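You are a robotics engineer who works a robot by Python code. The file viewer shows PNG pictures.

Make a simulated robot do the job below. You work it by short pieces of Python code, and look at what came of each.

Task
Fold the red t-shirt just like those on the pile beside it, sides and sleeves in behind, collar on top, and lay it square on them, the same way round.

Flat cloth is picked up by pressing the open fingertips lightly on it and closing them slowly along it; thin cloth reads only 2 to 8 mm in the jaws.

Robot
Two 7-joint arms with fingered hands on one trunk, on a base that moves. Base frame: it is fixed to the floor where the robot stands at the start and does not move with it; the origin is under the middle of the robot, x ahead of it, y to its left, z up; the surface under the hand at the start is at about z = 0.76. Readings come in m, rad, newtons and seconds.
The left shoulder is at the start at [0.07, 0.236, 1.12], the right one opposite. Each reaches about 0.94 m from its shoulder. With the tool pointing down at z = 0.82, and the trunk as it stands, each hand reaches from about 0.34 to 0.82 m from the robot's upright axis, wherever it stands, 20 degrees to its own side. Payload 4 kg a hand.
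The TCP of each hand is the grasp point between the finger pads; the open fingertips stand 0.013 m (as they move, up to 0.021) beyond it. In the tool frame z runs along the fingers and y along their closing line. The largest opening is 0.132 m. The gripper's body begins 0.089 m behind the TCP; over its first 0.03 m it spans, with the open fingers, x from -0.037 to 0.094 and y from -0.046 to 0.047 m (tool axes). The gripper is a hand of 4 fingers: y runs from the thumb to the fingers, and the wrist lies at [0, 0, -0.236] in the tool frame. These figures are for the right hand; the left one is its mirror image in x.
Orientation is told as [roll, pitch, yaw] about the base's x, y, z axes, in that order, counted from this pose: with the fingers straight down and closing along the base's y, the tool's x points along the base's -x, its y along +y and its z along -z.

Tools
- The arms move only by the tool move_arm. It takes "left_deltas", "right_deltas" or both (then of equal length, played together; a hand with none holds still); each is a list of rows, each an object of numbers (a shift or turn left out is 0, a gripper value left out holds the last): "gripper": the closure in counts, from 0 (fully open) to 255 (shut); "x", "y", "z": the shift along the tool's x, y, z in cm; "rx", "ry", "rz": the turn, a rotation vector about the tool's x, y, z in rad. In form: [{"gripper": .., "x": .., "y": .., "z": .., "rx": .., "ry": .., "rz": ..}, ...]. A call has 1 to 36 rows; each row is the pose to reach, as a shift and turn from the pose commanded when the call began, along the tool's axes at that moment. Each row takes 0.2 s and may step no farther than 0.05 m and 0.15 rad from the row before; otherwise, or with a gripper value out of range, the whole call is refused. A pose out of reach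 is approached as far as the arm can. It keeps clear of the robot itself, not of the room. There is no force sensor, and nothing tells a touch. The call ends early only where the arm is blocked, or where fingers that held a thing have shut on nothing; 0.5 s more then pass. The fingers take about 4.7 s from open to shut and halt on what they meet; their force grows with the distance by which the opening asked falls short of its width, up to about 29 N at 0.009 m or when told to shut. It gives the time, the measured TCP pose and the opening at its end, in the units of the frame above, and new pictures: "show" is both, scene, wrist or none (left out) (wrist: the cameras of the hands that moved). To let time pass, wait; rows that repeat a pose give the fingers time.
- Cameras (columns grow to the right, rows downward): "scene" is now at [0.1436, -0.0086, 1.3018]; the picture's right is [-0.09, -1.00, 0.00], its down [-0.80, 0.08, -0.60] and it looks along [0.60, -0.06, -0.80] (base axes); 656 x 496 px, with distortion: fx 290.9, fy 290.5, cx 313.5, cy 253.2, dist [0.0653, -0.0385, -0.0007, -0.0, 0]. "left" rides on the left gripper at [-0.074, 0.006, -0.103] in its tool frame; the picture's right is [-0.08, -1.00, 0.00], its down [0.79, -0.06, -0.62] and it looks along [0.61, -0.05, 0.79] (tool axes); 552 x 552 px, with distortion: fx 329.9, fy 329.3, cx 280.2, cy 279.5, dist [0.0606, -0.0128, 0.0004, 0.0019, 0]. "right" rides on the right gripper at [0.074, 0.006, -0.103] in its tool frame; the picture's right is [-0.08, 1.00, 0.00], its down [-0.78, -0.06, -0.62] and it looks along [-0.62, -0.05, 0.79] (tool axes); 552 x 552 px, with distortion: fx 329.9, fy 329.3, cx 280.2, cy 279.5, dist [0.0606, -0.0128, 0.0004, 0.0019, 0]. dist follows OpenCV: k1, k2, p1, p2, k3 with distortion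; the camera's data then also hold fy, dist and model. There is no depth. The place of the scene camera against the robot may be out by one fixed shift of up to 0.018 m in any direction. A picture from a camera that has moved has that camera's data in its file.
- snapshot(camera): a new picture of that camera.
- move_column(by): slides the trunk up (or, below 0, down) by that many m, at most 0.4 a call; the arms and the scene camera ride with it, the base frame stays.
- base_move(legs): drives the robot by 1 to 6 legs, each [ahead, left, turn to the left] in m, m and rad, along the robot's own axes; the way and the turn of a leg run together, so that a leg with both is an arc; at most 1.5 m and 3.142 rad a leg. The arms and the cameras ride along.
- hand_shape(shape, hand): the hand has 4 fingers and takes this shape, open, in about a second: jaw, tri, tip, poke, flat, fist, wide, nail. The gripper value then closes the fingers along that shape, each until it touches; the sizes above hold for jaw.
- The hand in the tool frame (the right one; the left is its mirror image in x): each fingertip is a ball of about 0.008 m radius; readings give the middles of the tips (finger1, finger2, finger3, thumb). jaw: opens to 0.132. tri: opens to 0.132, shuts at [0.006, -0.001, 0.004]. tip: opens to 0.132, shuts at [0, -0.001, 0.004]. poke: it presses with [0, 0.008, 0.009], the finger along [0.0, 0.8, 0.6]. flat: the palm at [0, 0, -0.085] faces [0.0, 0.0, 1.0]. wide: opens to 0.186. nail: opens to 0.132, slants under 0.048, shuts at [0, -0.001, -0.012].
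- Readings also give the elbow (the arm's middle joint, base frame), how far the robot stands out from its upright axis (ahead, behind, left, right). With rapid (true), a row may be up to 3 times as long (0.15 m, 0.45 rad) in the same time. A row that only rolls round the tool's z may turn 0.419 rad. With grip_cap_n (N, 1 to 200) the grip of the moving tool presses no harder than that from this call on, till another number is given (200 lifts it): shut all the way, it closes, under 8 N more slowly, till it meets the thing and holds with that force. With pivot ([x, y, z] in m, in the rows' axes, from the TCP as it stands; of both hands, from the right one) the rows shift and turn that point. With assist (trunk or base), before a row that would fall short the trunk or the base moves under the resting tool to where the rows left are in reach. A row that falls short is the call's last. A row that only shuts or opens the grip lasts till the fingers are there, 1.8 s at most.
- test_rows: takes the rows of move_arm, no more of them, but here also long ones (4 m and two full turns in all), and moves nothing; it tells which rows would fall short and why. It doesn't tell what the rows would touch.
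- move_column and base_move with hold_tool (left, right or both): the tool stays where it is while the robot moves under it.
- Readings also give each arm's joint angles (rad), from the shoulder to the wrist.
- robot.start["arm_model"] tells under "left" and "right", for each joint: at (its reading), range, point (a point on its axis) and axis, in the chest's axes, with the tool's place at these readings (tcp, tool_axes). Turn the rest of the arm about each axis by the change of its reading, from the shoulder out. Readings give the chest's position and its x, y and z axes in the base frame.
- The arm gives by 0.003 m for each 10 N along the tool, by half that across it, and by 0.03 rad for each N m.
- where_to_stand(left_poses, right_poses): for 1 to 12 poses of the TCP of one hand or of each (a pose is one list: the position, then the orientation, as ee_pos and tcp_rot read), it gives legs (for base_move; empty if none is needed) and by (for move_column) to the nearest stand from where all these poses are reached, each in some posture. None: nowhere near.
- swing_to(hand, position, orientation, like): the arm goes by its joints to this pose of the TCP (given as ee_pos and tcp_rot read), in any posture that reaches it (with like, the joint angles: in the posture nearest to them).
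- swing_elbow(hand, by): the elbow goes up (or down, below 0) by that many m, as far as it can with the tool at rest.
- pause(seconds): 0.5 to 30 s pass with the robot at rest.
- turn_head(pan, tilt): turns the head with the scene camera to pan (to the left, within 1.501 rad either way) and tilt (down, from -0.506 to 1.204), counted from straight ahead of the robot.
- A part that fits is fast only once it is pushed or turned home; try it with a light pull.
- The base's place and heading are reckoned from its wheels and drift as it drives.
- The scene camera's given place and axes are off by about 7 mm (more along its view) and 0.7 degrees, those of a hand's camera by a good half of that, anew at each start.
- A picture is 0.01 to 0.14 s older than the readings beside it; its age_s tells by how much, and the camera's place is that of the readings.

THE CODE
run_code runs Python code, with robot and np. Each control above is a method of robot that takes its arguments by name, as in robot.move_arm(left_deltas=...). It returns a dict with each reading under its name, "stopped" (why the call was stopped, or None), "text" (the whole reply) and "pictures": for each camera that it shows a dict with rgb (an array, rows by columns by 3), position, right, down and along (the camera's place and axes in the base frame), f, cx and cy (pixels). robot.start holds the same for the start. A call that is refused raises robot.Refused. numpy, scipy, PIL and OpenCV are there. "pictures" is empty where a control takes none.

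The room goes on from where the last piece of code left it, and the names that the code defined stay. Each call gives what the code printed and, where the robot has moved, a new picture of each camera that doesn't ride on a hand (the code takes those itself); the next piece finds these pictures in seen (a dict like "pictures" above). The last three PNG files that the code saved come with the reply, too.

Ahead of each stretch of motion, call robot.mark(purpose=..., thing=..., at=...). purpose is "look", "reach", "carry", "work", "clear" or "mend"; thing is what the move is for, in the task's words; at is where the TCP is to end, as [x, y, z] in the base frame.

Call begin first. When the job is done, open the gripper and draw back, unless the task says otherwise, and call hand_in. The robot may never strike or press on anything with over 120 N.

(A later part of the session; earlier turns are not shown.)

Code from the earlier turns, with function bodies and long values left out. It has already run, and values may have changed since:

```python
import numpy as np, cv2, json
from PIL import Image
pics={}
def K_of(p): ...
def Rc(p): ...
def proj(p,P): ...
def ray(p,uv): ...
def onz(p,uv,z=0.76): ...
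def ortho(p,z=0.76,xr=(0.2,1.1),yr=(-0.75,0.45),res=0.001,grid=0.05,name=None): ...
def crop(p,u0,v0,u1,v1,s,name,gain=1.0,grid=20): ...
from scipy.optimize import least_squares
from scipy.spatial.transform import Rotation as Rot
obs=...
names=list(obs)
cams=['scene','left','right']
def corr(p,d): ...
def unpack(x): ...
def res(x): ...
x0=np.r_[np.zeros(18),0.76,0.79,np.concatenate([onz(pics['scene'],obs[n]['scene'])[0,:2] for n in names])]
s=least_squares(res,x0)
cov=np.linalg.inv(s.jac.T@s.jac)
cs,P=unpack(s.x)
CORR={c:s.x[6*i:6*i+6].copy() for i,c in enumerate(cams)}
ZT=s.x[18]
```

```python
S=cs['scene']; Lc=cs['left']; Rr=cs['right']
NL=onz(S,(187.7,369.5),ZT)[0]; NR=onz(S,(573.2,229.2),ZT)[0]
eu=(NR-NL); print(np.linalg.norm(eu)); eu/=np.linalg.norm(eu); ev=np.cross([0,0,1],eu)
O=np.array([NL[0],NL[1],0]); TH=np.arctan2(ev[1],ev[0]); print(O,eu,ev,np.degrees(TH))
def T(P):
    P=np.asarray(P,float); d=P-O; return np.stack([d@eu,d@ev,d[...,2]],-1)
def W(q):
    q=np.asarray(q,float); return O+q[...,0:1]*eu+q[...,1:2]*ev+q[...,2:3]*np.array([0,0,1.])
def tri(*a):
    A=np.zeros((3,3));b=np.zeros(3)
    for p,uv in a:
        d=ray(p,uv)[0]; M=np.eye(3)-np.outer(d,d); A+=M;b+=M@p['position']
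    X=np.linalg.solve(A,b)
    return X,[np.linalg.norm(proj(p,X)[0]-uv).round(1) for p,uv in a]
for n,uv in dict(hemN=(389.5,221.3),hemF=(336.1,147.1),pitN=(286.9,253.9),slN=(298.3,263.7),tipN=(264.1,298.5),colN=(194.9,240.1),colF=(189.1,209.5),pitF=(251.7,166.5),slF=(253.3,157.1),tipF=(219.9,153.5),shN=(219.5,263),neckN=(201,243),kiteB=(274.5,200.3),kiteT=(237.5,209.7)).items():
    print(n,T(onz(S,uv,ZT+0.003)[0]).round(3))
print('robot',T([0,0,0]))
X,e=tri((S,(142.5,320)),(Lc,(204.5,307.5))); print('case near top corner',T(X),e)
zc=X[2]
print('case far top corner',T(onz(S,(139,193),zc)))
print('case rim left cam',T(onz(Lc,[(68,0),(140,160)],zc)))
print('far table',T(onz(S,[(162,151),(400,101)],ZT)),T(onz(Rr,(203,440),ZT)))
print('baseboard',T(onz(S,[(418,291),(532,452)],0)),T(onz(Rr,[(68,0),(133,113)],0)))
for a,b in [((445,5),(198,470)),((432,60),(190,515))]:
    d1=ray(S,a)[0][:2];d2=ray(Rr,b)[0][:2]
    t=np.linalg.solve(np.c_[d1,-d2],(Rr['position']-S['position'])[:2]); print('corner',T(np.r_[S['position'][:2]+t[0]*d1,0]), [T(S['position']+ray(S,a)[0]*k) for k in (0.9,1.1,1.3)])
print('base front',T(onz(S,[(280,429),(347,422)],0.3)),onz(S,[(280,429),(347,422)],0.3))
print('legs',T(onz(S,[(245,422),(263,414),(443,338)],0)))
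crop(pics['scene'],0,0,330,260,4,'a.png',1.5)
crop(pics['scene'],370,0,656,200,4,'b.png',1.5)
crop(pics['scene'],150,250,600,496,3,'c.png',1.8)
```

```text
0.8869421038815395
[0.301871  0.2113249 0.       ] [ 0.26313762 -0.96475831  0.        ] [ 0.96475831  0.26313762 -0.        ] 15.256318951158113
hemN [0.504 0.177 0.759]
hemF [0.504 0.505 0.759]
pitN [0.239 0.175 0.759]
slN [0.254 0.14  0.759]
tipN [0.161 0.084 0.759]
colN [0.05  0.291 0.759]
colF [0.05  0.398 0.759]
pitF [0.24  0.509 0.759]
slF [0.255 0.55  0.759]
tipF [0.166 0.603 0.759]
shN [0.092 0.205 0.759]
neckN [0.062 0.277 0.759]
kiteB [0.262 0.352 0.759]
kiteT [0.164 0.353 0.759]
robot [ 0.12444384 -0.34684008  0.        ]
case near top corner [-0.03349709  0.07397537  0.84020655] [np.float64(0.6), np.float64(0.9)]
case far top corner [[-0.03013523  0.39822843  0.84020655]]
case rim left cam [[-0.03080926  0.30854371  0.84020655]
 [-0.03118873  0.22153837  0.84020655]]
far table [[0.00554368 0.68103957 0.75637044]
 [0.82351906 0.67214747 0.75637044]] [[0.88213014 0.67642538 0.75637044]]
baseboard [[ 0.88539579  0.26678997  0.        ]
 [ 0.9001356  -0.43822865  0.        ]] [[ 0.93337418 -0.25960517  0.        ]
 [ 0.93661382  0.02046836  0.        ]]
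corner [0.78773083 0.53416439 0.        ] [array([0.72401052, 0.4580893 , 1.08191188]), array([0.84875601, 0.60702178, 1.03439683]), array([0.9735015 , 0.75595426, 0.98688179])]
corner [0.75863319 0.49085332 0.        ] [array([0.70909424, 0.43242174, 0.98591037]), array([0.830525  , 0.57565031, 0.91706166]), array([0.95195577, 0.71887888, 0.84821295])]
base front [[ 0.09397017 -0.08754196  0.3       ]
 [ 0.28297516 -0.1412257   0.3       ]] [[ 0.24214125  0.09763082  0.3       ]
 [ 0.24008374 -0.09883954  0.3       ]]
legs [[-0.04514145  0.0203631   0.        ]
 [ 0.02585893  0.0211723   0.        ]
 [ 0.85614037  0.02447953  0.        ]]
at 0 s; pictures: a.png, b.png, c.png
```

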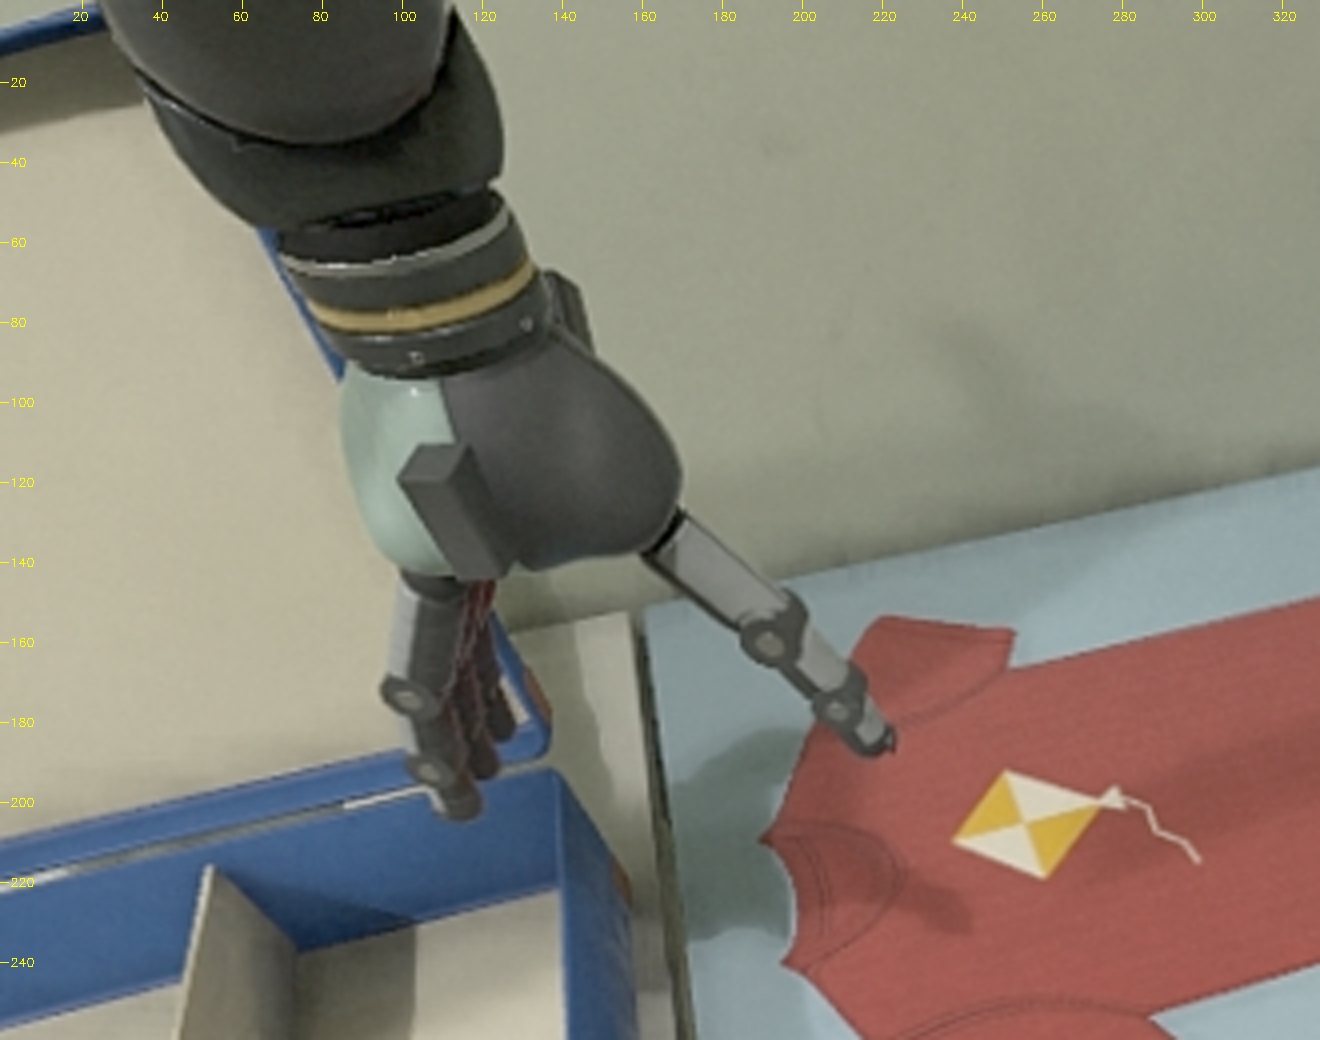

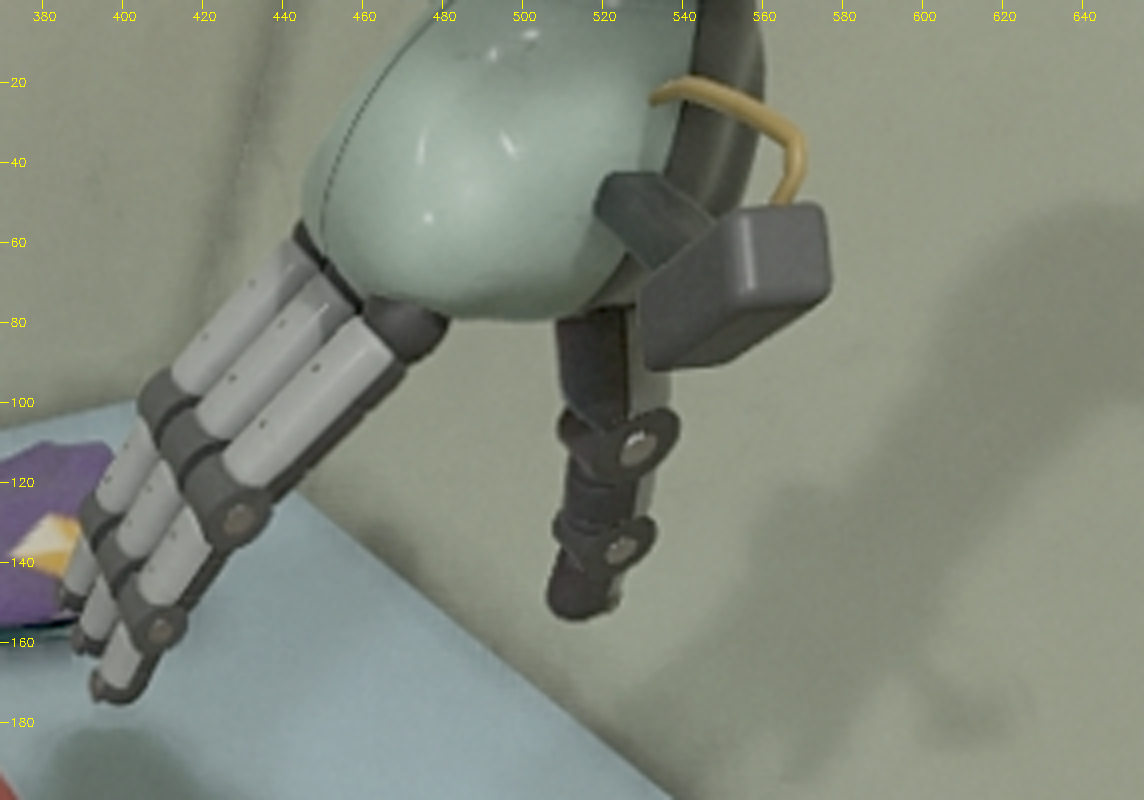

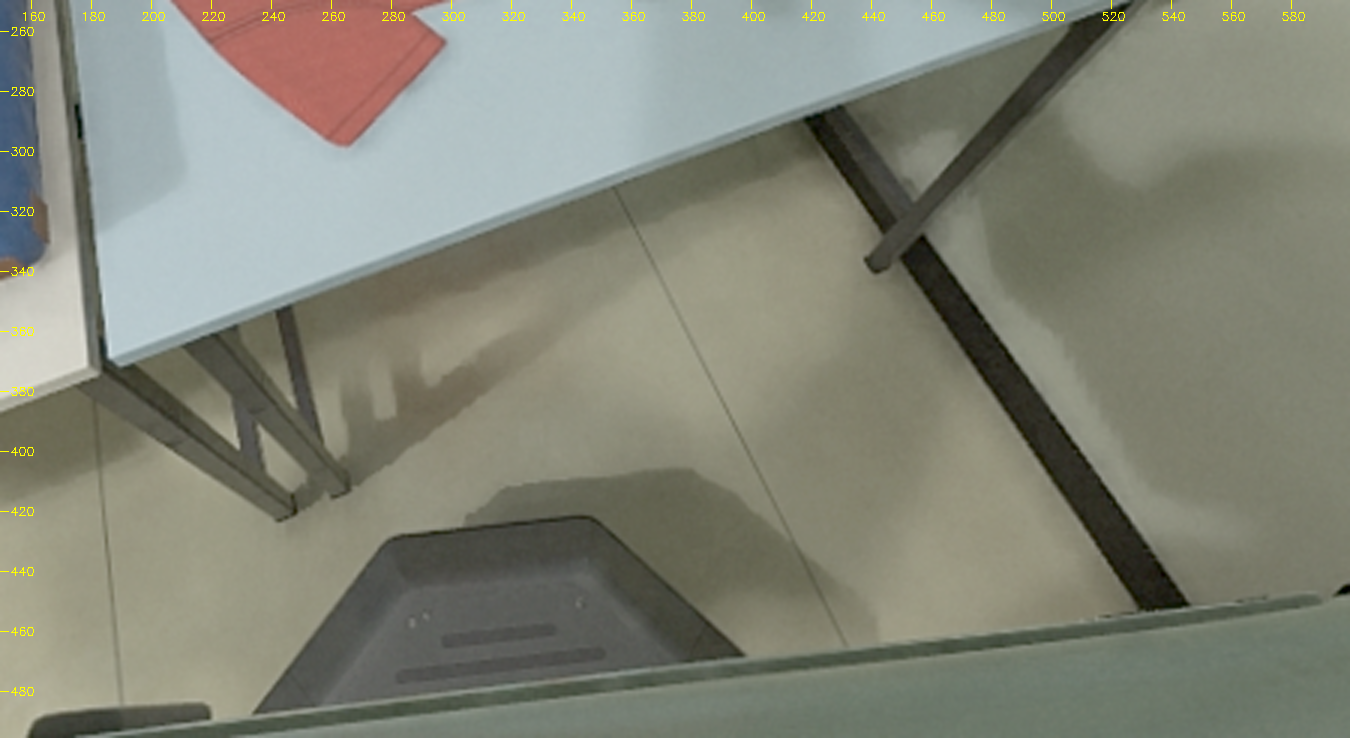

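```python
R0=np.diag([-1.,1,-1])
def rpy2R(r): return Rot.from_euler('xyz',r).as_matrix()@R0
def R2rpy(R): return Rot.from_matrix(R@R0).as_euler('xyz')
def Rz(a): return Rot.from_rotvec([0,0,a]).as_matrix()
def ori(yaw_deg,tilt_deg=0,tilt_dir_deg=90):
    # yaw relative to table; fingers lean toward table direction tilt_dir (0=+u, 90=+v)
    d=np.cos(np.radians(tilt_dir_deg))*eu+np.sin(np.radians(tilt_dir_deg))*ev
    ax=np.cross([0,0,-1.],d)
    return Rot.from_rotvec(ax*np.radians(tilt_deg)).as_matrix()@Rz(TH+np.radians(yaw_deg))@R0
def meas(r,h): return np.array(r[h+'_ee_pos'],float),rpy2R(r[h+'_tcp_rot'])
def mkrows(c0,poses):
    p0,Rs=c0; rows=[]
    for p,R,g in poses:
        d=Rs.T@(p-p0)*100; w=Rot.from_matrix(Rs.T@R).as_rotvec()
        row=dict(x=float(d[0]),y=float(d[1]),z=float(d[2]),rx=float(w[0]),ry=float(w[1]),rz=float(w[2]))
        if g is not None: row['gripper']=float(g)
        rows.append(row)
    return rows
last=robot.start
CMD={h:meas(last,h) for h in ('left','right')}
def emu(stand,poses):
    # poses as they'd be relative to the robot if it stood at stand=(u,v,heading rel. table)
    b=np.array(last['robot x, y, heading']); 
    s=W([stand[0],stand[1],0]); a=TH+np.radians(stand[2]); M=Rz(b[2]-a)
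    return [(M@(p-s)+np.array([b[0],b[1],0]),M@R,g) for p,R,g in poses]
def test(stand,L,Rt):
    r=robot.test_rows(left_deltas=mkrows(CMD['left'],emu(stand,L)),right_deltas=mkrows(CMD['right'],emu(stand,Rt)))
    print(r['text']); return r
A=(0.29,-0.29,0)
seq=[(0.255,0.85,0),(0.255,0.77,0),(0.36,0.97,0),(0.25,0.87,25),(0.15,0.775,50),(0.11,0.82,40),(0.315,0.84,0),(0.315,0.77,0),(0.14,0.93,0),(0.22,0.86,-25),(0.30,0.775,-50),(0.34,0.82,-40)]
L=[(W([0.10,v,z]),ori(90,t),None) for v,z,t in seq]; Rt=[(W([0.474,v,z]),ori(90,t),None) for v,z,t in seq]
r=test(A,L,Rt); print(r.keys())
```

```text
left hand would fall short: row 5, 6, 7, 11, 12 (row 5: joint 3, 4, 5 at its end (1 is at the shoulder); short by 0.011 m and 0.035 rad; no clear posture reaches the last pose from here; it does with the base 0.2 m ahead and 0.0 to the left; it does with the tool turned by [0.0, -0.524, 0.0] rad about the base axes; with assist the robot looks for a place from which the rows are in reach)
right hand would fall short: row 5, 6, 7, 11, 12 (row 5: joint 3, 4, 5 at its end (1 is at the shoulder); short by 0.012 m and 0.035 rad; no clear posture reaches the last pose from here; it does with the base 0.2 m ahead and 0.0 to the left; it does with the tool turned by [0.0, -0.524, 0.0] rad about the base axes; with assist the robot looks for a place from which the rows are in reach)
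left fingertips at the last pose, as now bent (base frame): [[0.572, 0.21, 0.865], [0.571, 0.187, 0.865], [0.571, 0.164, 0.865], [0.687, 0.186, 0.769]]
right fingertips at the last pose, as now bent (base frame): [[0.571, -0.21, 0.865], [0.571, -0.187, 0.865], [0.571, -0.164, 0.865], [0.686, -0.187, 0.77]]
dict_keys(['stopped', 'text', 'left hand would fall short', 'right hand would fall short', 'left fingertips at the last pose, as now bent (base frame)', 'right fingertips at the last pose, as now bent (base frame)', 'pictures'])
at 0 s; pictures: scene
```

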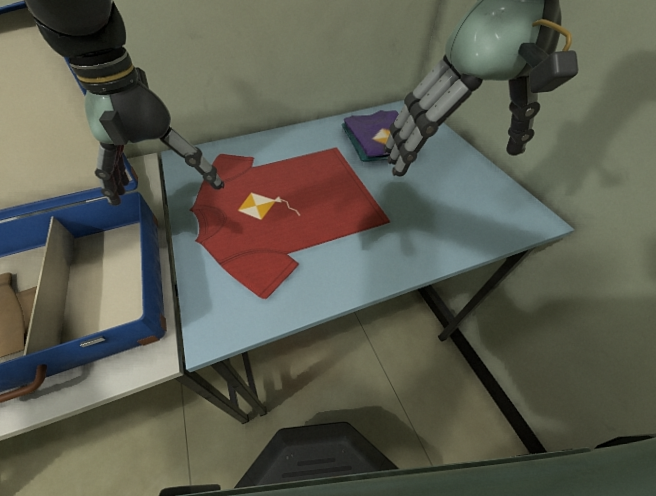

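```python
def emu(stand,poses):
    b=np.array(last['robot x, y, heading']); 
    dz=stand[3] if len(stand)>3 else 0
    s=W([stand[0],stand[1],0]); a=TH+np.radians(stand[2]); M=Rz(b[2]-a)
    return [(M@(p-s)+np.array([b[0],b[1],-dz]),M@R,g) for p,R,g in poses]
def test(stand,L,Rt,short=True):
    r=robot.test_rows(left_deltas=mkrows(CMD['left'],emu(stand,L)),right_deltas=mkrows(CMD['right'],emu(stand,Rt)))
    t=[l for l in r['text'].split('\n') if 'fingertips at' not in l]
    print(stand,' | '.join(x[:130] if short else x for x in t)); return r
for t1,t2 in [(45,-30),(45,-40)]:
  seq=[(0.255,0.85,0),(0.255,0.77,0),(0.36,0.97,0),(0.25,0.87,25),(0.15,0.775,t1),(0.11,0.82,t1-10),(0.315,0.84,0),(0.315,0.77,0),(0.14,0.93,0),(0.22,0.86,t2/2),(0.30,0.775,t2),(0.33,0.82,t2+10)]
  L=[(W([0.10,v,z]),ori(90,t),None) for v,z,t in seq]; Rt=[(W([0.474,v,z]),ori(90,t),None) for v,z,t in seq]
  print(t1,t2)
  for v in (-0.24,-0.29,-0.34):
    for dz in (0,0.1,0.2):
        test((0.29,v,0,dz),L,Rt)
```

```text
45 -30
(0.29, -0.24, 0, 0) left hand would fall short: row 5, 6, 7 (row 5: joint 4 at its end (1 is at the shoulder); short by 0.086 m and 0.227 rad; another | right hand would fall short: row 5, 6, 7 (row 5: joint 4 at its end (1 is at the shoulder); short by 0.086 m and 0.227 rad; anothe
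(0.29, -0.24, 0, 0.1) left hand would fall short: row 6, 7, 8, 9, 10, 11, 12 (row 6: joint 4 at its end (1 is at the shoulder); short by 0.02 m and 0.05 | right hand would fall short: row 6, 7, 8, 9, 10, 11, 12 (row 6: joint 4 at its end (1 is at the shoulder); short by 0.02 m and 0.0
(0.29, -0.24, 0, 0.2) left hand would fall short: row 11, 12 (row 11: joint 3 at its end (1 is at the shoulder); short by 0.019 m and 0.035 rad; another | right hand would fall short: row 11, 12 (row 11: joint 3 at its end (1 is at the shoulder); short by 0.018 m and 0.035 rad; anothe
(0.29, -0.29, 0, 0) left hand would fall short: row 6, 7, 11, 12 (row 6: joint 4, 5 at its end (1 is at the shoulder); short by 0.06 m and 0.192 rad;  | right hand would fall short: row 6, 7, 11, 12 (row 6: joint 4, 5 at its end (1 is at the shoulder); short by 0.06 m and 0.192 rad;
(0.29, -0.29, 0, 0.1) left hand would fall short: row 11, 12 (row 11: joint 3 at its end (1 is at the shoulder); short by 0.031 m and 0.07 rad; another  | right hand would fall short: row 11, 12 (row 11: joint 3 at its end (1 is at the shoulder); short by 0.032 m and 0.07 rad; another
(0.29, -0.29, 0, 0.2) left hand would fall short: row 11, 12 (row 11: joint 3 at its end (1 is at the shoulder); short by 0.048 m and 0.122 rad; another | right hand would fall short: row 11, 12 (row 11: joint 3 at its end (1 is at the shoulder); short by 0.048 m and 0.122 rad; anothe
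(0.29, -0.34, 0, 0) left hand would fall short: row 11, 12 (row 11: joint 3, 5 at its end (1 is at the shoulder); short by 0.065 m and 0.157 rad; anot | right hand would fall short: row 6, 11, 12 (row 6: joint 4, 5 at its end (1 is at the shoulder); short by 0.004 m and 0.0 rad; ano
(0.29, -0.34, 0, 0.1) left hand would fall short: row 11, 12 (row 11: joint 3 at its end (1 is at the shoulder); short by 0.065 m and 0.157 rad; another | right hand would fall short: row 11, 12 (row 11: joint 3 at its end (1 is at the shoulder); short by 0.065 m and 0.157 rad; anothe
(0.29, -0.34, 0, 0.2) left hand would fall short: row 11, 12 (row 11: joint 3 at its end (1 is at the shoulder); short by 0.077 m and 0.192 rad; the las | right hand would fall short: row 11, 12 (row 11: joint 3 at its end (1 is at the shoulder); short by 0.077 m and 0.192 rad; the la
45 -40
(0.29, -0.24, 0, 0) left hand would fall short: row 5, 6, 7, 11, 12 (row 5: joint 4 at its end (1 is at the shoulder); short by 0.086 m and 0.227 rad; | right hand would fall short: row 5, 6, 7, 11, 12 (row 5: joint 4 at its end (1 is at the shoulder); short by 0.086 m and 0.227 rad
(0.29, -0.24, 0, 0.1) left hand would fall short: row 6, 7, 8, 9, 10, 11, 12 (row 6: joint 4 at its end (1 is at the shoulder); short by 0.02 m and 0.05 | right hand would fall short: row 6, 7, 8, 9, 10, 11, 12 (row 6: joint 4 at its end (1 is at the shoulder); short by 0.02 m and 0.0
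(0.29, -0.24, 0, 0.2) left hand would fall short: row 11, 12 (row 11: joint 3 at its end (1 is at the shoulder); short by 0.048 m and 0.14 rad; another  | right hand would fall short: row 11, 12 (row 11: joint 3 at its end (1 is at the shoulder); short by 0.047 m and 0.14 rad; another
(0.29, -0.29, 0, 0) left hand would fall short: row 6, 7, 11, 12 (row 6: joint 4, 5 at its end (1 is at the shoulder); short by 0.06 m and 0.192 rad;  | right hand would fall short: row 6, 7, 11, 12 (row 6: joint 4, 5 at its end (1 is at the shoulder); short by 0.06 m and 0.192 rad;
(0.29, -0.29, 0, 0.1) left hand would fall short: row 11, 12 (row 11: joint 3, 5 at its end (1 is at the shoulder); short by 0.061 m and 0.192 rad; anot | right hand would fall short: row 11, 12 (row 11: joint 3, 5 at its end (1 is at the shoulder); short by 0.06 m and 0.192 rad; anot
(0.29, -0.29, 0, 0.2) left hand would fall short: row 11, 12 (row 11: joint 3 at its end (1 is at the shoulder); short by 0.073 m and 0.227 rad; the las | right hand would fall short: row 11, 12 (row 11: joint 3 at its end (1 is at the shoulder); short by 0.072 m and 0.227 rad; the la
(0.29, -0.34, 0, 0) left hand would fall short: row 11, 12 (row 11: joint 3, 5 at its end (1 is at the shoulder); short by 0.093 m and 0.314 rad; no c | right hand would fall short: row 6, 11, 12 (row 6: joint 4, 5 at its end (1 is at the shoulder); short by 0.004 m and 0.0 rad; no 
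(0.29, -0.34, 0, 0.1) left hand would fall short: row 11, 12 (row 11: joint 3 at its end (1 is at the shoulder); short by 0.089 m and 0.297 rad; no clea | right hand would fall short: row 11, 12 (row 11: joint 3 at its end (1 is at the shoulder); short by 0.089 m and 0.297 rad; no cle
(0.29, -0.34, 0, 0.2) left hand would fall short: row 11, 12 (row 11: joint 3 at its end (1 is at the shoulder); short by 0.099 m and 0.314 rad; no clea | right hand would fall short: row 11, 12 (row 11: joint 3 at its end (1 is at the shoulder); short by 0.098 m and 0.314 rad; no cle
at 0 s; pictures: scene
```

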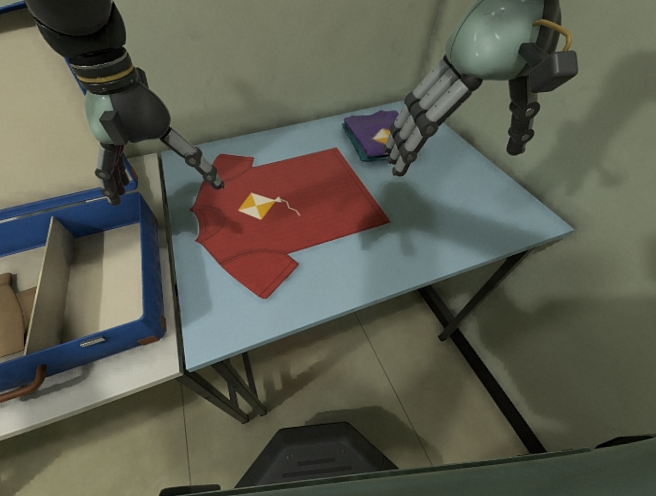

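```python
AM=robot.start['arm_model']
def fk(h,q):
    m=AM[h]; R=np.eye(3); t=np.zeros(3); pts=[]
    for i in range(7):
        a=np.array(m['axis'][i]); a=a/np.linalg.norm(a); p=np.array(m['point'][i])
        pts.append(R@p+t)
        Ri=Rot.from_rotvec(a*(q[i]-m['at'][i])).as_matrix()
        t=R@(p-Ri@p)+t; R=R@Ri
    return R@np.array(m['tcp'])+t, R@np.array(m['tool_axes']).T, np.array(pts)
def chest(stand):
    a=TH+np.radians(stand[2]); return W([stand[0],stand[1],1.12+stand[3]]),Rz(a)
def ik_all(h,stand,p,R,n=12,seed=0,q0s=None):
    c,M=chest(stand); pc=M.T@(p-c); Rc_=M.T@R
    lo,hi=np.array(AM[h]['range']).T; out=[]
    q=np.array(AM[h]['at'])
    for j1 in np.arange(2.9,0.2,-0.3):
        def f(x):
            qq=np.r_[j1,x]; pp,RR,_=fk(h,qq)
            return np.r_[pp-pc,0.2*Rot.from_matrix(RR@Rc_.T).as_rotvec()]
        s=least_squares(f,q[1:],max_nfev=40); 
        if s.cost<1e-7:
            q=np.r_[j1,s.x]; qq=q.copy(); qq[6]=(qq[6]+np.pi)%(2*np.pi)-np.pi
            mar=np.minimum(qq-lo,hi-qq)
            out.append((qq,mar.min(),mar.argmin()+1,T(M@fk(h,qq)[2][3]+c)))
    return out
np.set_printoptions(precision=3,suppress=True,linewidth=160)
for st in [(0.29,-0.27,0,0.15)]:
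  for v,z,t in [(0.255,0.77,0),(0.15,0.775,45),(0.30,0.775,-30),(0.30,0.775,-45)]:
    print(st,v,z,t)
    for q,m,j,e in ik_all('right',st,W([0.474,v,z]),ori(90,t)): print('  ',q,round(m,2),j,e)
```

```text
(0.29, -0.27, 0, 0.15) 0.255 0.77 0
   [ 1.7    0.345 -2.47   1.574 -0.716  0.122 -0.345] 0.1 3 [0.625 0.13  1.29 ]
   [ 1.4    0.535 -1.921  1.5   -1.126 -0.114 -0.605] 0.34 5 [0.677 0.104 1.207]
   [ 1.1    0.563 -1.421  1.43  -1.402 -0.371 -0.765] 0.06 5 [0.685 0.076 1.135]
   [ 0.8    0.448 -0.861  1.337 -1.691 -0.727 -0.888] -0.22 5 [0.655 0.043 1.061]
(0.29, -0.27, 0, 0.15) 0.15 0.775 45
   [ 2.9   -2.053 -2.338  2.177 -0.442 -0.811  2.245] -1.65 2 [ 0.228 -0.225  1.089]
   [ 2.6   -2.358 -2.811  2.182 -0.214 -0.776  2.466] -1.96 2 [ 0.287 -0.308  1.038]
   [ 1.4   -0.854 -3.407  2.15  -0.959 -1.002  1.662] -0.84 3 [0.269 0.023 1.202]
   [ 1.1   -1.105 -3.862  2.161 -0.795 -0.921  1.87 ] -1.3 3 [ 0.224 -0.059  1.171]
   [ 0.8   -1.188 -4.234  2.165 -0.709 -0.887  1.968] -1.67 3 [ 0.214 -0.102  1.152]
   [ 0.5   -1.214 -4.587  2.169 -0.642 -0.864  2.04 ] -2.02 3 [ 0.211 -0.134  1.137]
(0.29, -0.27, 0, 0.15) 0.3 0.775 -30
   [ 1.4   -0.099 -2.997  0.527 -0.539  1.372 -0.388] -0.43 3 [0.487 0.132 1.182]
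   [ 1.1   -0.145 -3.219 -0.05  -0.683  1.706 -0.538] -0.65 3 [0.478 0.089 1.087]
(0.29, -0.27, 0, 0.15) 0.3 0.775 -45
at 0 s; pictures: none, as the robot has not moved
```

```python
for t1,t2 in [(40,-30)]:
  seq=[(0.255,0.85,0),(0.255,0.77,0),(0.35,0.97,10),(0.25,0.87,25),(0.15,0.775,t1),(0.115,0.785,t1-5),(0.11,0.83,t1-20),(0.30,0.84,0),(0.30,0.77,0),(0.22,0.88,0),(0.14,0.93,-10),(0.21,0.86,-20),(0.275,0.775,t2),(0.305,0.785,t2+10),(0.31,0.83,0)]
  L=[(W([0.10,v,z]),ori(90,t),None) for v,z,t in seq]; Rt=[(W([0.474,v,z]),ori(90,t),None) for v,z,t in seq]
  print(t1,t2)
  for v in (-0.24,-0.26,-0.28,-0.30):
    for dz in (0.05,0.1,0.15,0.2):
        test((0.29,v,0,dz),L,Rt)
```

```text
40 -30
(0.29, -0.24, 0, 0.05) left hand would fall short: row 5, 6, 7, 8 (row 5: joint 3, 4, 5 at its end (1 is at the shoulder); short by 0.005 m and 0.017 rad | right hand would fall short: row 5, 6, 7, 8 (row 5: joint 3, 4, 5 at its end (1 is at the shoulder); short by 0.005 m and 0.017 ra
(0.29, -0.24, 0, 0.1) left hand would fall short: row 7, 8, 9, 10, 11, 12, 13, 14, 15 (row 7: joint 4 at its end (1 is at the shoulder); short by 0.044  | right hand would fall short: row 7, 8, 9, 10, 11, 12, 13, 14, 15 (row 7: joint 4 at its end (1 is at the shoulder); short by 0.043
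(0.29, -0.24, 0, 0.15) left hand would fall short: row 5, 10, 11, 12, 13, 14, 15 (row 5: joint 3 at its end (1 is at the shoulder); short by 0.016 m and  | right hand would fall short: row 5 (row 5: joint 3 at its end (1 is at the shoulder); short by 0.011 m and 0.017 rad; another post
(0.29, -0.24, 0, 0.2) left hand would fall short: row 7, 13 (row 7: the arm can't take that pose from this posture; short by 0.03 m and 0.175 rad; anoth | right hand would fall short: row 7, 13 (row 7: the arm can't take that pose from this posture; short by 0.03 m and 0.175 rad; anot
(0.29, -0.26, 0, 0.05) left hand would fall short: row 6, 7 (row 6: joint 4, 5 at its end (1 is at the shoulder); short by 0.017 m and 0.035 rad; another | right hand would fall short: row 6, 7 (row 6: joint 4, 5 at its end (1 is at the shoulder); short by 0.017 m and 0.035 rad; anothe
(0.29, -0.26, 0, 0.1) every row is in reach
(0.29, -0.26, 0, 0.15) left hand would fall short: row 5, 10, 11, 12, 13, 14, 15 (row 5: joint 3 at its end (1 is at the shoulder); short by 0.007 m and  | right hand would fall short: row 5, 10, 11, 12, 13, 14, 15 (row 5: joint 3 at its end (1 is at the shoulder); short by 0.006 m and
(0.29, -0.26, 0, 0.2) left hand would fall short: row 13, 14 (row 13: joint 3 at its end (1 is at the shoulder); short by 0.019 m and 0.035 rad; another | right hand would fall short: row 13, 14 (row 13: joint 3 at its end (1 is at the shoulder); short by 0.018 m and 0.035 rad; anothe
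(0.29, -0.28, 0, 0.05) left hand would fall short: row 7, 13 (row 7: joint 4, 5 at its end (1 is at the shoulder); short by 0.045 m and 0.262 rad; anothe | right hand would fall short: row 7, 13 (row 7: joint 4, 5 at its end (1 is at the shoulder); short by 0.045 m and 0.262 rad; anoth
(0.29, -0.28, 0, 0.1) left hand would fall short: row 13 (row 13: joint 3 at its end (1 is at the shoulder); short by 0.013 m and 0.017 rad; another pos | right hand would fall short: row 13 (row 13: joint 3 at its end (1 is at the shoulder); short by 0.012 m and 0.017 rad; another po
(0.29, -0.28, 0, 0.15) left hand would fall short: row 13, 14 (row 13: joint 3 at its end (1 is at the shoulder); short by 0.021 m and 0.035 rad; another | right hand would fall short: row 13, 14 (row 13: joint 3 at its end (1 is at the shoulder); short by 0.021 m and 0.035 rad; anothe
(0.29, -0.28, 0, 0.2) left hand would fall short: row 13, 14 (row 13: joint 3 at its end (1 is at the shoulder); short by 0.033 m and 0.052 rad; another | right hand would fall short: row 13, 14 (row 13: joint 3 at its end (1 is at the shoulder); short by 0.032 m and 0.052 rad; anothe
(0.29, -0.3, 0, 0.05) left hand would fall short: row 13, 14 (row 13: joint 3, 5 at its end (1 is at the shoulder); short by 0.023 m and 0.035 rad; anot | right hand would fall short: row 13, 14 (row 13: joint 3, 5 at its end (1 is at the shoulder); short by 0.023 m and 0.035 rad; ano
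(0.29, -0.3, 0, 0.1) left hand would fall short: row 13, 14 (row 13: joint 3 at its end (1 is at the shoulder); short by 0.028 m and 0.052 rad; another | right hand would fall short: row 13, 14 (row 13: joint 3 at its end (1 is at the shoulder); short by 0.028 m and 0.052 rad; anothe
(0.29, -0.3, 0, 0.15) left hand would fall short: row 13, 14 (row 13: joint 3 at its end (1 is at the shoulder); short by 0.036 m and 0.052 rad; another | right hand would fall short: row 13, 14 (row 13: joint 3 at its end (1 is at the shoulder); short by 0.035 m and 0.052 rad; anothe
(0.29, -0.3, 0, 0.2) left hand would fall short: row 13, 14 (row 13: joint 3 at its end (1 is at the shoulder); short by 0.046 m and 0.087 rad; another | right hand would fall short: row 13, 14 (row 13: joint 3 at its end (1 is at the shoulder); short by 0.046 m and 0.087 rad; anothe
at 0 s; pictures: scene
```

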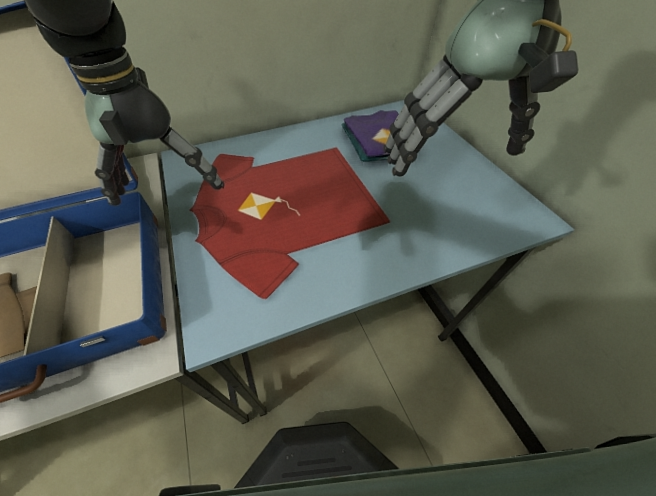

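```python
def mk(seq,ul=0.10,ur=0.474):
    return [(W([ul,v,z]),ori(90,t),None) for v,z,t in seq],[(W([ur,v,z]),ori(90,t),None) for v,z,t in seq]
s1=[(0.255,0.85,0),(0.255,0.77,0),(0.30,0.87,5),(0.35,0.97,10),(0.25,0.87,25),(0.15,0.775,45),(0.115,0.785,40),(0.11,0.82,35),(0.25,0.86,10)]
s2=[(0.30,0.84,0),(0.30,0.77,0),(0.22,0.88,0),(0.14,0.93,-10),(0.21,0.86,-25),(0.275,0.775,-38),(0.305,0.785,-30),(0.31,0.83,-10)]
for v in (-0.34,-0.36,-0.38): test((0.29,v,0,0),*mk(s1))
for v in (-0.18,-0.20,-0.22,-0.24): test((0.29,v,0,0),*mk(s2))
```

```text
(0.29, -0.34, 0, 0) right hand would fall short: row 8 (row 8: joint 4, 5 at its end (1 is at the shoulder); short by 0.007 m and 0.017 rad; another p
(0.29, -0.36, 0, 0) every row is in reach
(0.29, -0.38, 0, 0) every row is in reach
(0.29, -0.18, 0, 0) every row is in reach
(0.29, -0.2, 0, 0) every row is in reach
(0.29, -0.22, 0, 0) every row is in reach
(0.29, -0.24, 0, 0) left hand would fall short: row 6, 7 (row 6: joint 3, 5 at its end (1 is at the shoulder); short by 0.013 m and 0.035 rad; another | right hand would fall short: row 6, 7 (row 6: joint 3, 5 at its end (1 is at the shoulder); short by 0.013 m and 0.035 rad; anothe
at 0 s; pictures: scene
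```

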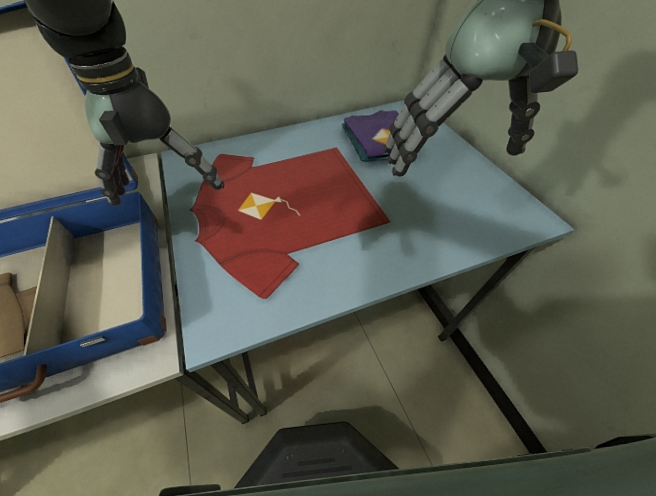

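```python
def leg_to(u,v,hd):
    b=np.array(last['robot x, y, heading']); s=W([u,v,0]); th=TH+np.radians(hd)-b[2]
    d=(Rz(-b[2])@(s-np.array([b[0],b[1],0])))[:2]
    if abs(th)>1e-4:
        V=np.array([[np.sin(th),-(1-np.cos(th))],[1-np.cos(th),np.sin(th)]])/th; d=np.linalg.solve(V,d)
    return [float(d[0]),float(d[1]),float(th)]
def status(r):
    print('t',r['t'],'stopped',r['stopped'])
    for h in ('left','right'):
        p,R=meas(r,h); e=Rot.from_matrix(R@CMD[h][1].T).as_rotvec()
        print(h,'T',T(p).round(4),'err mm',((T(p)-T(CMD[h][0]))*1000).round(1),'rot err',e.round(3),'gap',r[h+'_finger_gap'],'elbow',T(r[h+'_elbow']).round(2),'q',np.round(r[h+'_joint angles'],2))
        print('   tips',np.round(r[h+'_fingertips'],4).tolist())
    b=r['robot x, y, heading']; print('base',T([b[0],b[1],0]).round(3),round(np.degrees(b[2]-TH),1),'chest',r['chest position'],'out',r['stands out'])
leg=leg_to(0.29,-0.36,0); print(leg)
robot.mark(purpose='reach',thing='red t-shirt',at=W([0.10,0.255,0.77]).tolist())
last=robot.base_move(legs=[leg])
CMD={h:meas(last,h) for h in ('left','right')}
status(last)
views=[dict(scene=pics['scene'],left=pics['left'],right=pics['right'])]
def snap(cams=('scene','left','right')):
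    v={c:robot.snapshot(camera=c)['pictures'][c] for c in cams}; views.append(v); return v
v=snap()
def orthoT(p,z=None,ur=(-0.1,0.95),vr=(-0.05,0.75),res=0.001,grid=0.05,name=None,gain=1.2):
    z=ZT+0.003 if z is None else z
    us=np.arange(ur[0],ur[1],res); vs=np.arange(vr[1],vr[0],-res)
    V,U=np.meshgrid(vs,us,indexing='ij')
    uv=proj(p,W(np.c_[U.ravel(),V.ravel(),np.full(U.size,z)])).astype(np.float32)
    im=cv2.remap(p['rgb'],uv[:,0].reshape(U.shape),uv[:,1].reshape(U.shape),cv2.INTER_CUBIC)
    im=np.clip(255*(im/255.)**(1/gain),0,255).astype(np.uint8)
    if grid:
        ov=im.copy()
        gv=np.arange(np.ceil(vr[0]/grid)*grid,vr[1],grid); gu=np.arange(np.ceil(ur[0]/grid)*grid,ur[1],grid)
        for x in gv: r=int(round((vr[1]-x)/res)); cv2.line(ov,(0,r),(im.shape[1],r),(255,255,255),1)
        for y in gu: c=int(round((y-ur[0])/res)); cv2.line(ov,(c,0),(c,im.shape[0]),(255,255,255),1)
        im=cv2.addWeighted(ov,0.25,im,0.75,0)
        for x in gv: r=int(round((vr[1]-x)/res)); cv2.putText(im,f'{x:.2f}',(2,r-2),0,0.4,(255,255,0),1)
        for y in gu: c=int(round((y-ur[0])/res)); cv2.putText(im,f'{y:.2f}',(c+1,12),0,0.4,(255,255,0),1)
    if name: Image.fromarray(im).save(name)
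    return im
for c in v: orthoT(corr(v[c],CORR[c]),name=f'o_{c}.png')
```

```text
[0.007388789527703265, -0.16417387355905463, 0.268272997432117]
t 5.8 stopped stopped in leg 1: the robot was blocked (the scanner: something stands in the base's way); the commanded pose is now the measured one
left T [0.083 0.174 0.985] err mm [0. 0. 0.] rot err [0. 0. 0.] gap 0.1318 elbow [-0.12 -0.04  1.34] q [ 2.39  0.53 -2.2   1.79 -1.26  0.62 -2.  ]
   tips [[-0.0229, 0.0743, 0.0043], [-0.0005, 0.0742, 0.0049], [0.0238, 0.0737, 0.0056], [-0.0003, -0.0764, 0.0043]]
right T [0.48  0.069 1.066] err mm [0. 0. 0.] rot err [0. 0. 0.] gap 0.1318 elbow [ 0.67 -0.17  1.39] q [ 2.7   0.58 -2.23  1.99 -1.29  0.84  1.22]
   tips [[0.023, 0.0744, 0.0049], [-0.0004, 0.0738, 0.0043], [-0.0236, 0.0736, 0.0049], [0.0006, -0.076, 0.0034]]
base [ 0.257 -0.357  0.   ] -3.3 chest [0.024, -0.1273, 1.1201] out [0.62, 0.29, 0.47, 0.49]
at 6 s; pictures: scene, o_scene.png, o_left.png, o_right.png
```

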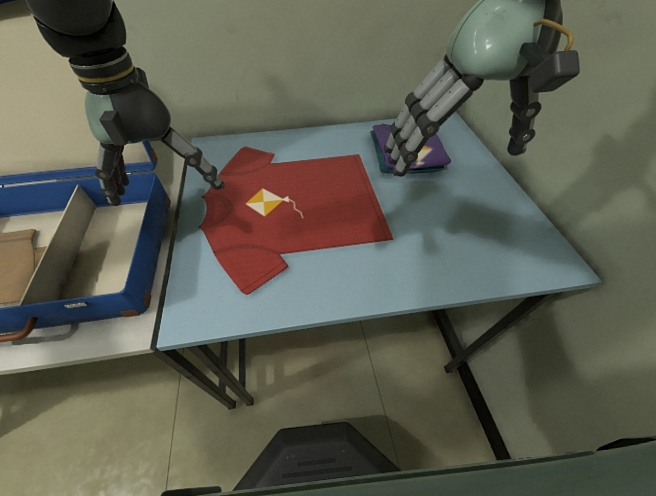

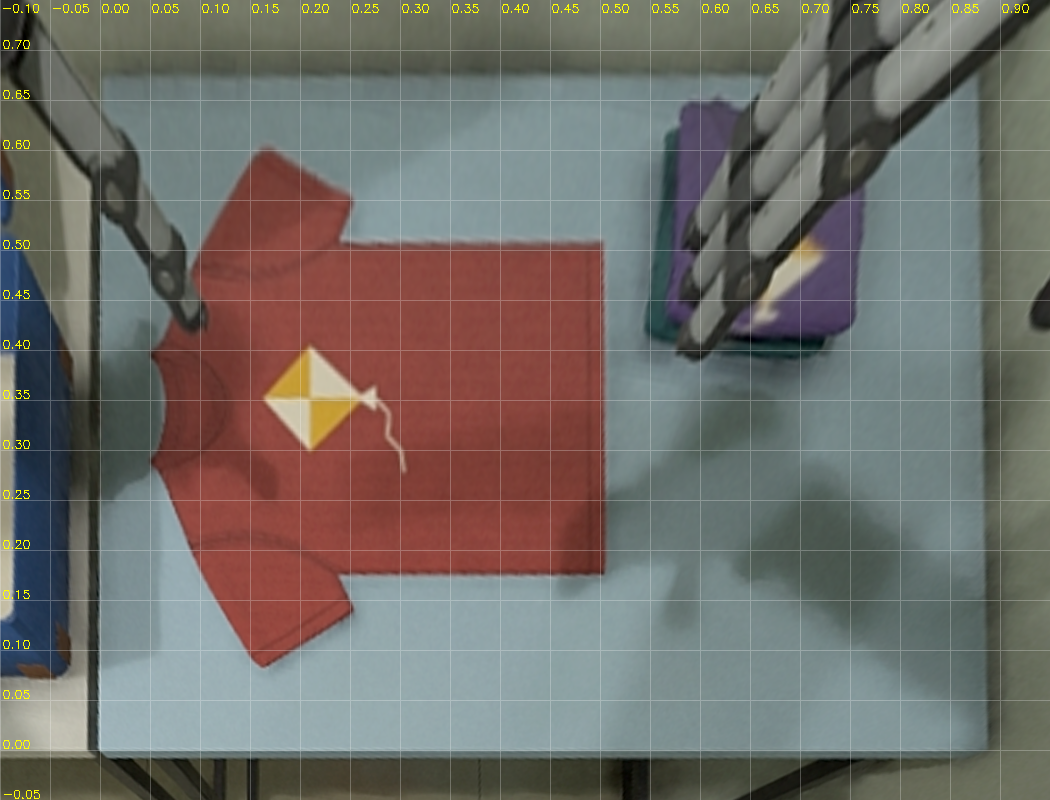

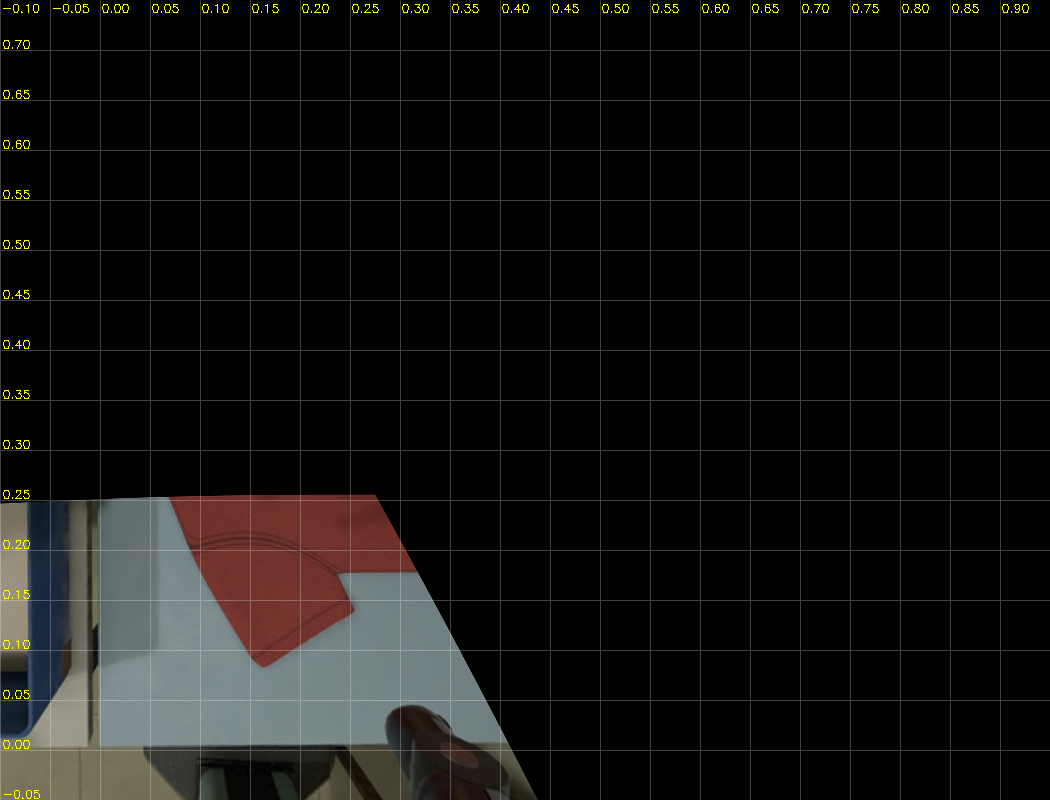

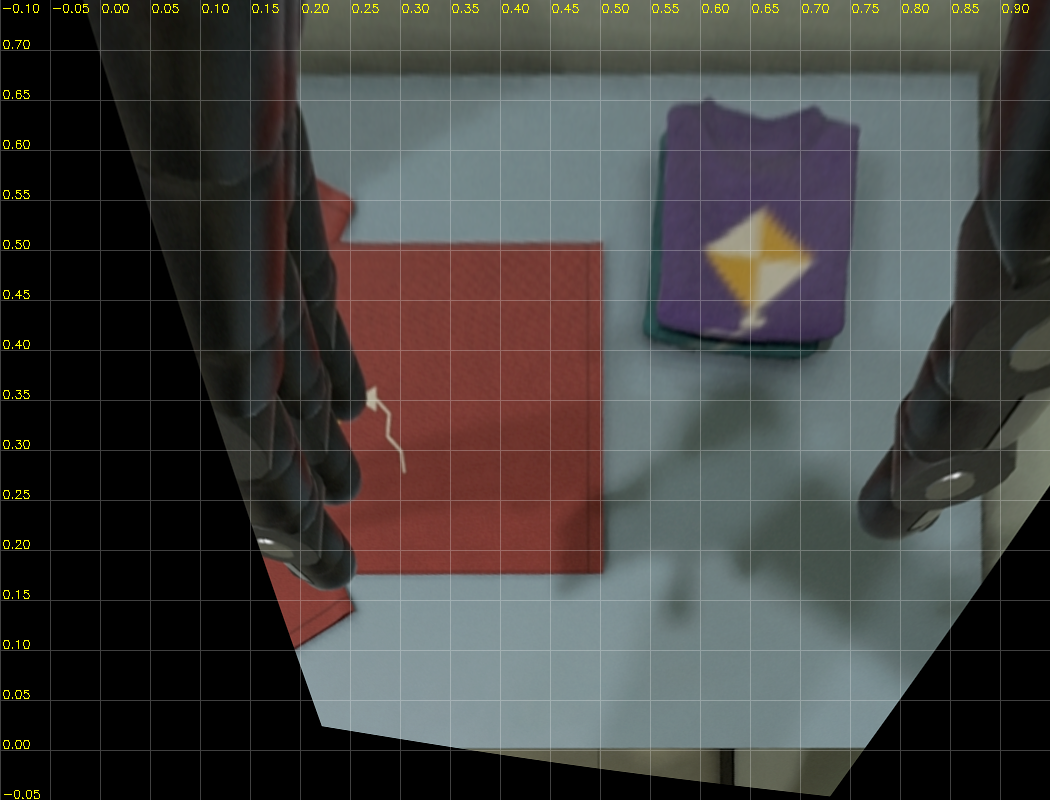

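```python
crop(v['left'],0,0,552,552,2,'a.png',2.0)
crop(views[0]['left'],280,240,552,480,4,'b.png',2.2)
crop(v['right'],0,0,552,552,2,'c.png',1.6)
print(last['text'])
```

```text
t: 5.8
left_ee_pos: [0.4922, 0.1768, 0.9845]
left_tcp_rot: [0.003, -0.007, 0.216]
left_finger_gap: 0.1318
left_shape: jaw
left_fingertips: [[-0.0229, 0.0743, 0.0043], [-0.0005, 0.0742, 0.0049], [0.0238, 0.0737, 0.0056], [-0.0003, -0.0764, 0.0043]]
left_joint angles: [2.389, 0.529, -2.204, 1.792, -1.26, 0.623, -2.0]
left_elbow: [0.229, 0.3151, 1.3361]
right_ee_pos: [0.4949, -0.2331, 1.0661]
right_tcp_rot: [-0.003, 0.01, 0.208]
right_finger_gap: 0.1318
right_shape: jaw
right_fingertips: [[0.023, 0.0744, 0.0049], [-0.0004, 0.0738, 0.0043], [-0.0236, 0.0736, 0.0049], [0.0006, -0.076, 0.0034]]
right_joint angles: [2.698, 0.583, -2.229, 1.993, -1.293, 0.841, 1.216]
right_elbow: [0.3188, -0.4789, 1.3859]
trunk travel left (down, up): [-0.6, 0.34]
robot x, y, heading: [0.0251, -0.1304, 0.209]
stands out: [0.62, 0.29, 0.47, 0.49]
chest position: [0.024, -0.1273, 1.1201]
chest axes: [[0.9773, 0.2118, -0.0032], [-0.2118, 0.9773, 0.0001], [0.0031, 0.0006, 1.0]]
head pan, tilt: [-0.094, 0.927]
stopped in leg 1: the robot was blocked (the scanner: something stands in the base's way); the commanded pose is now the measured one
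at 6 s; pictures: a.png, b.png, c.png
```

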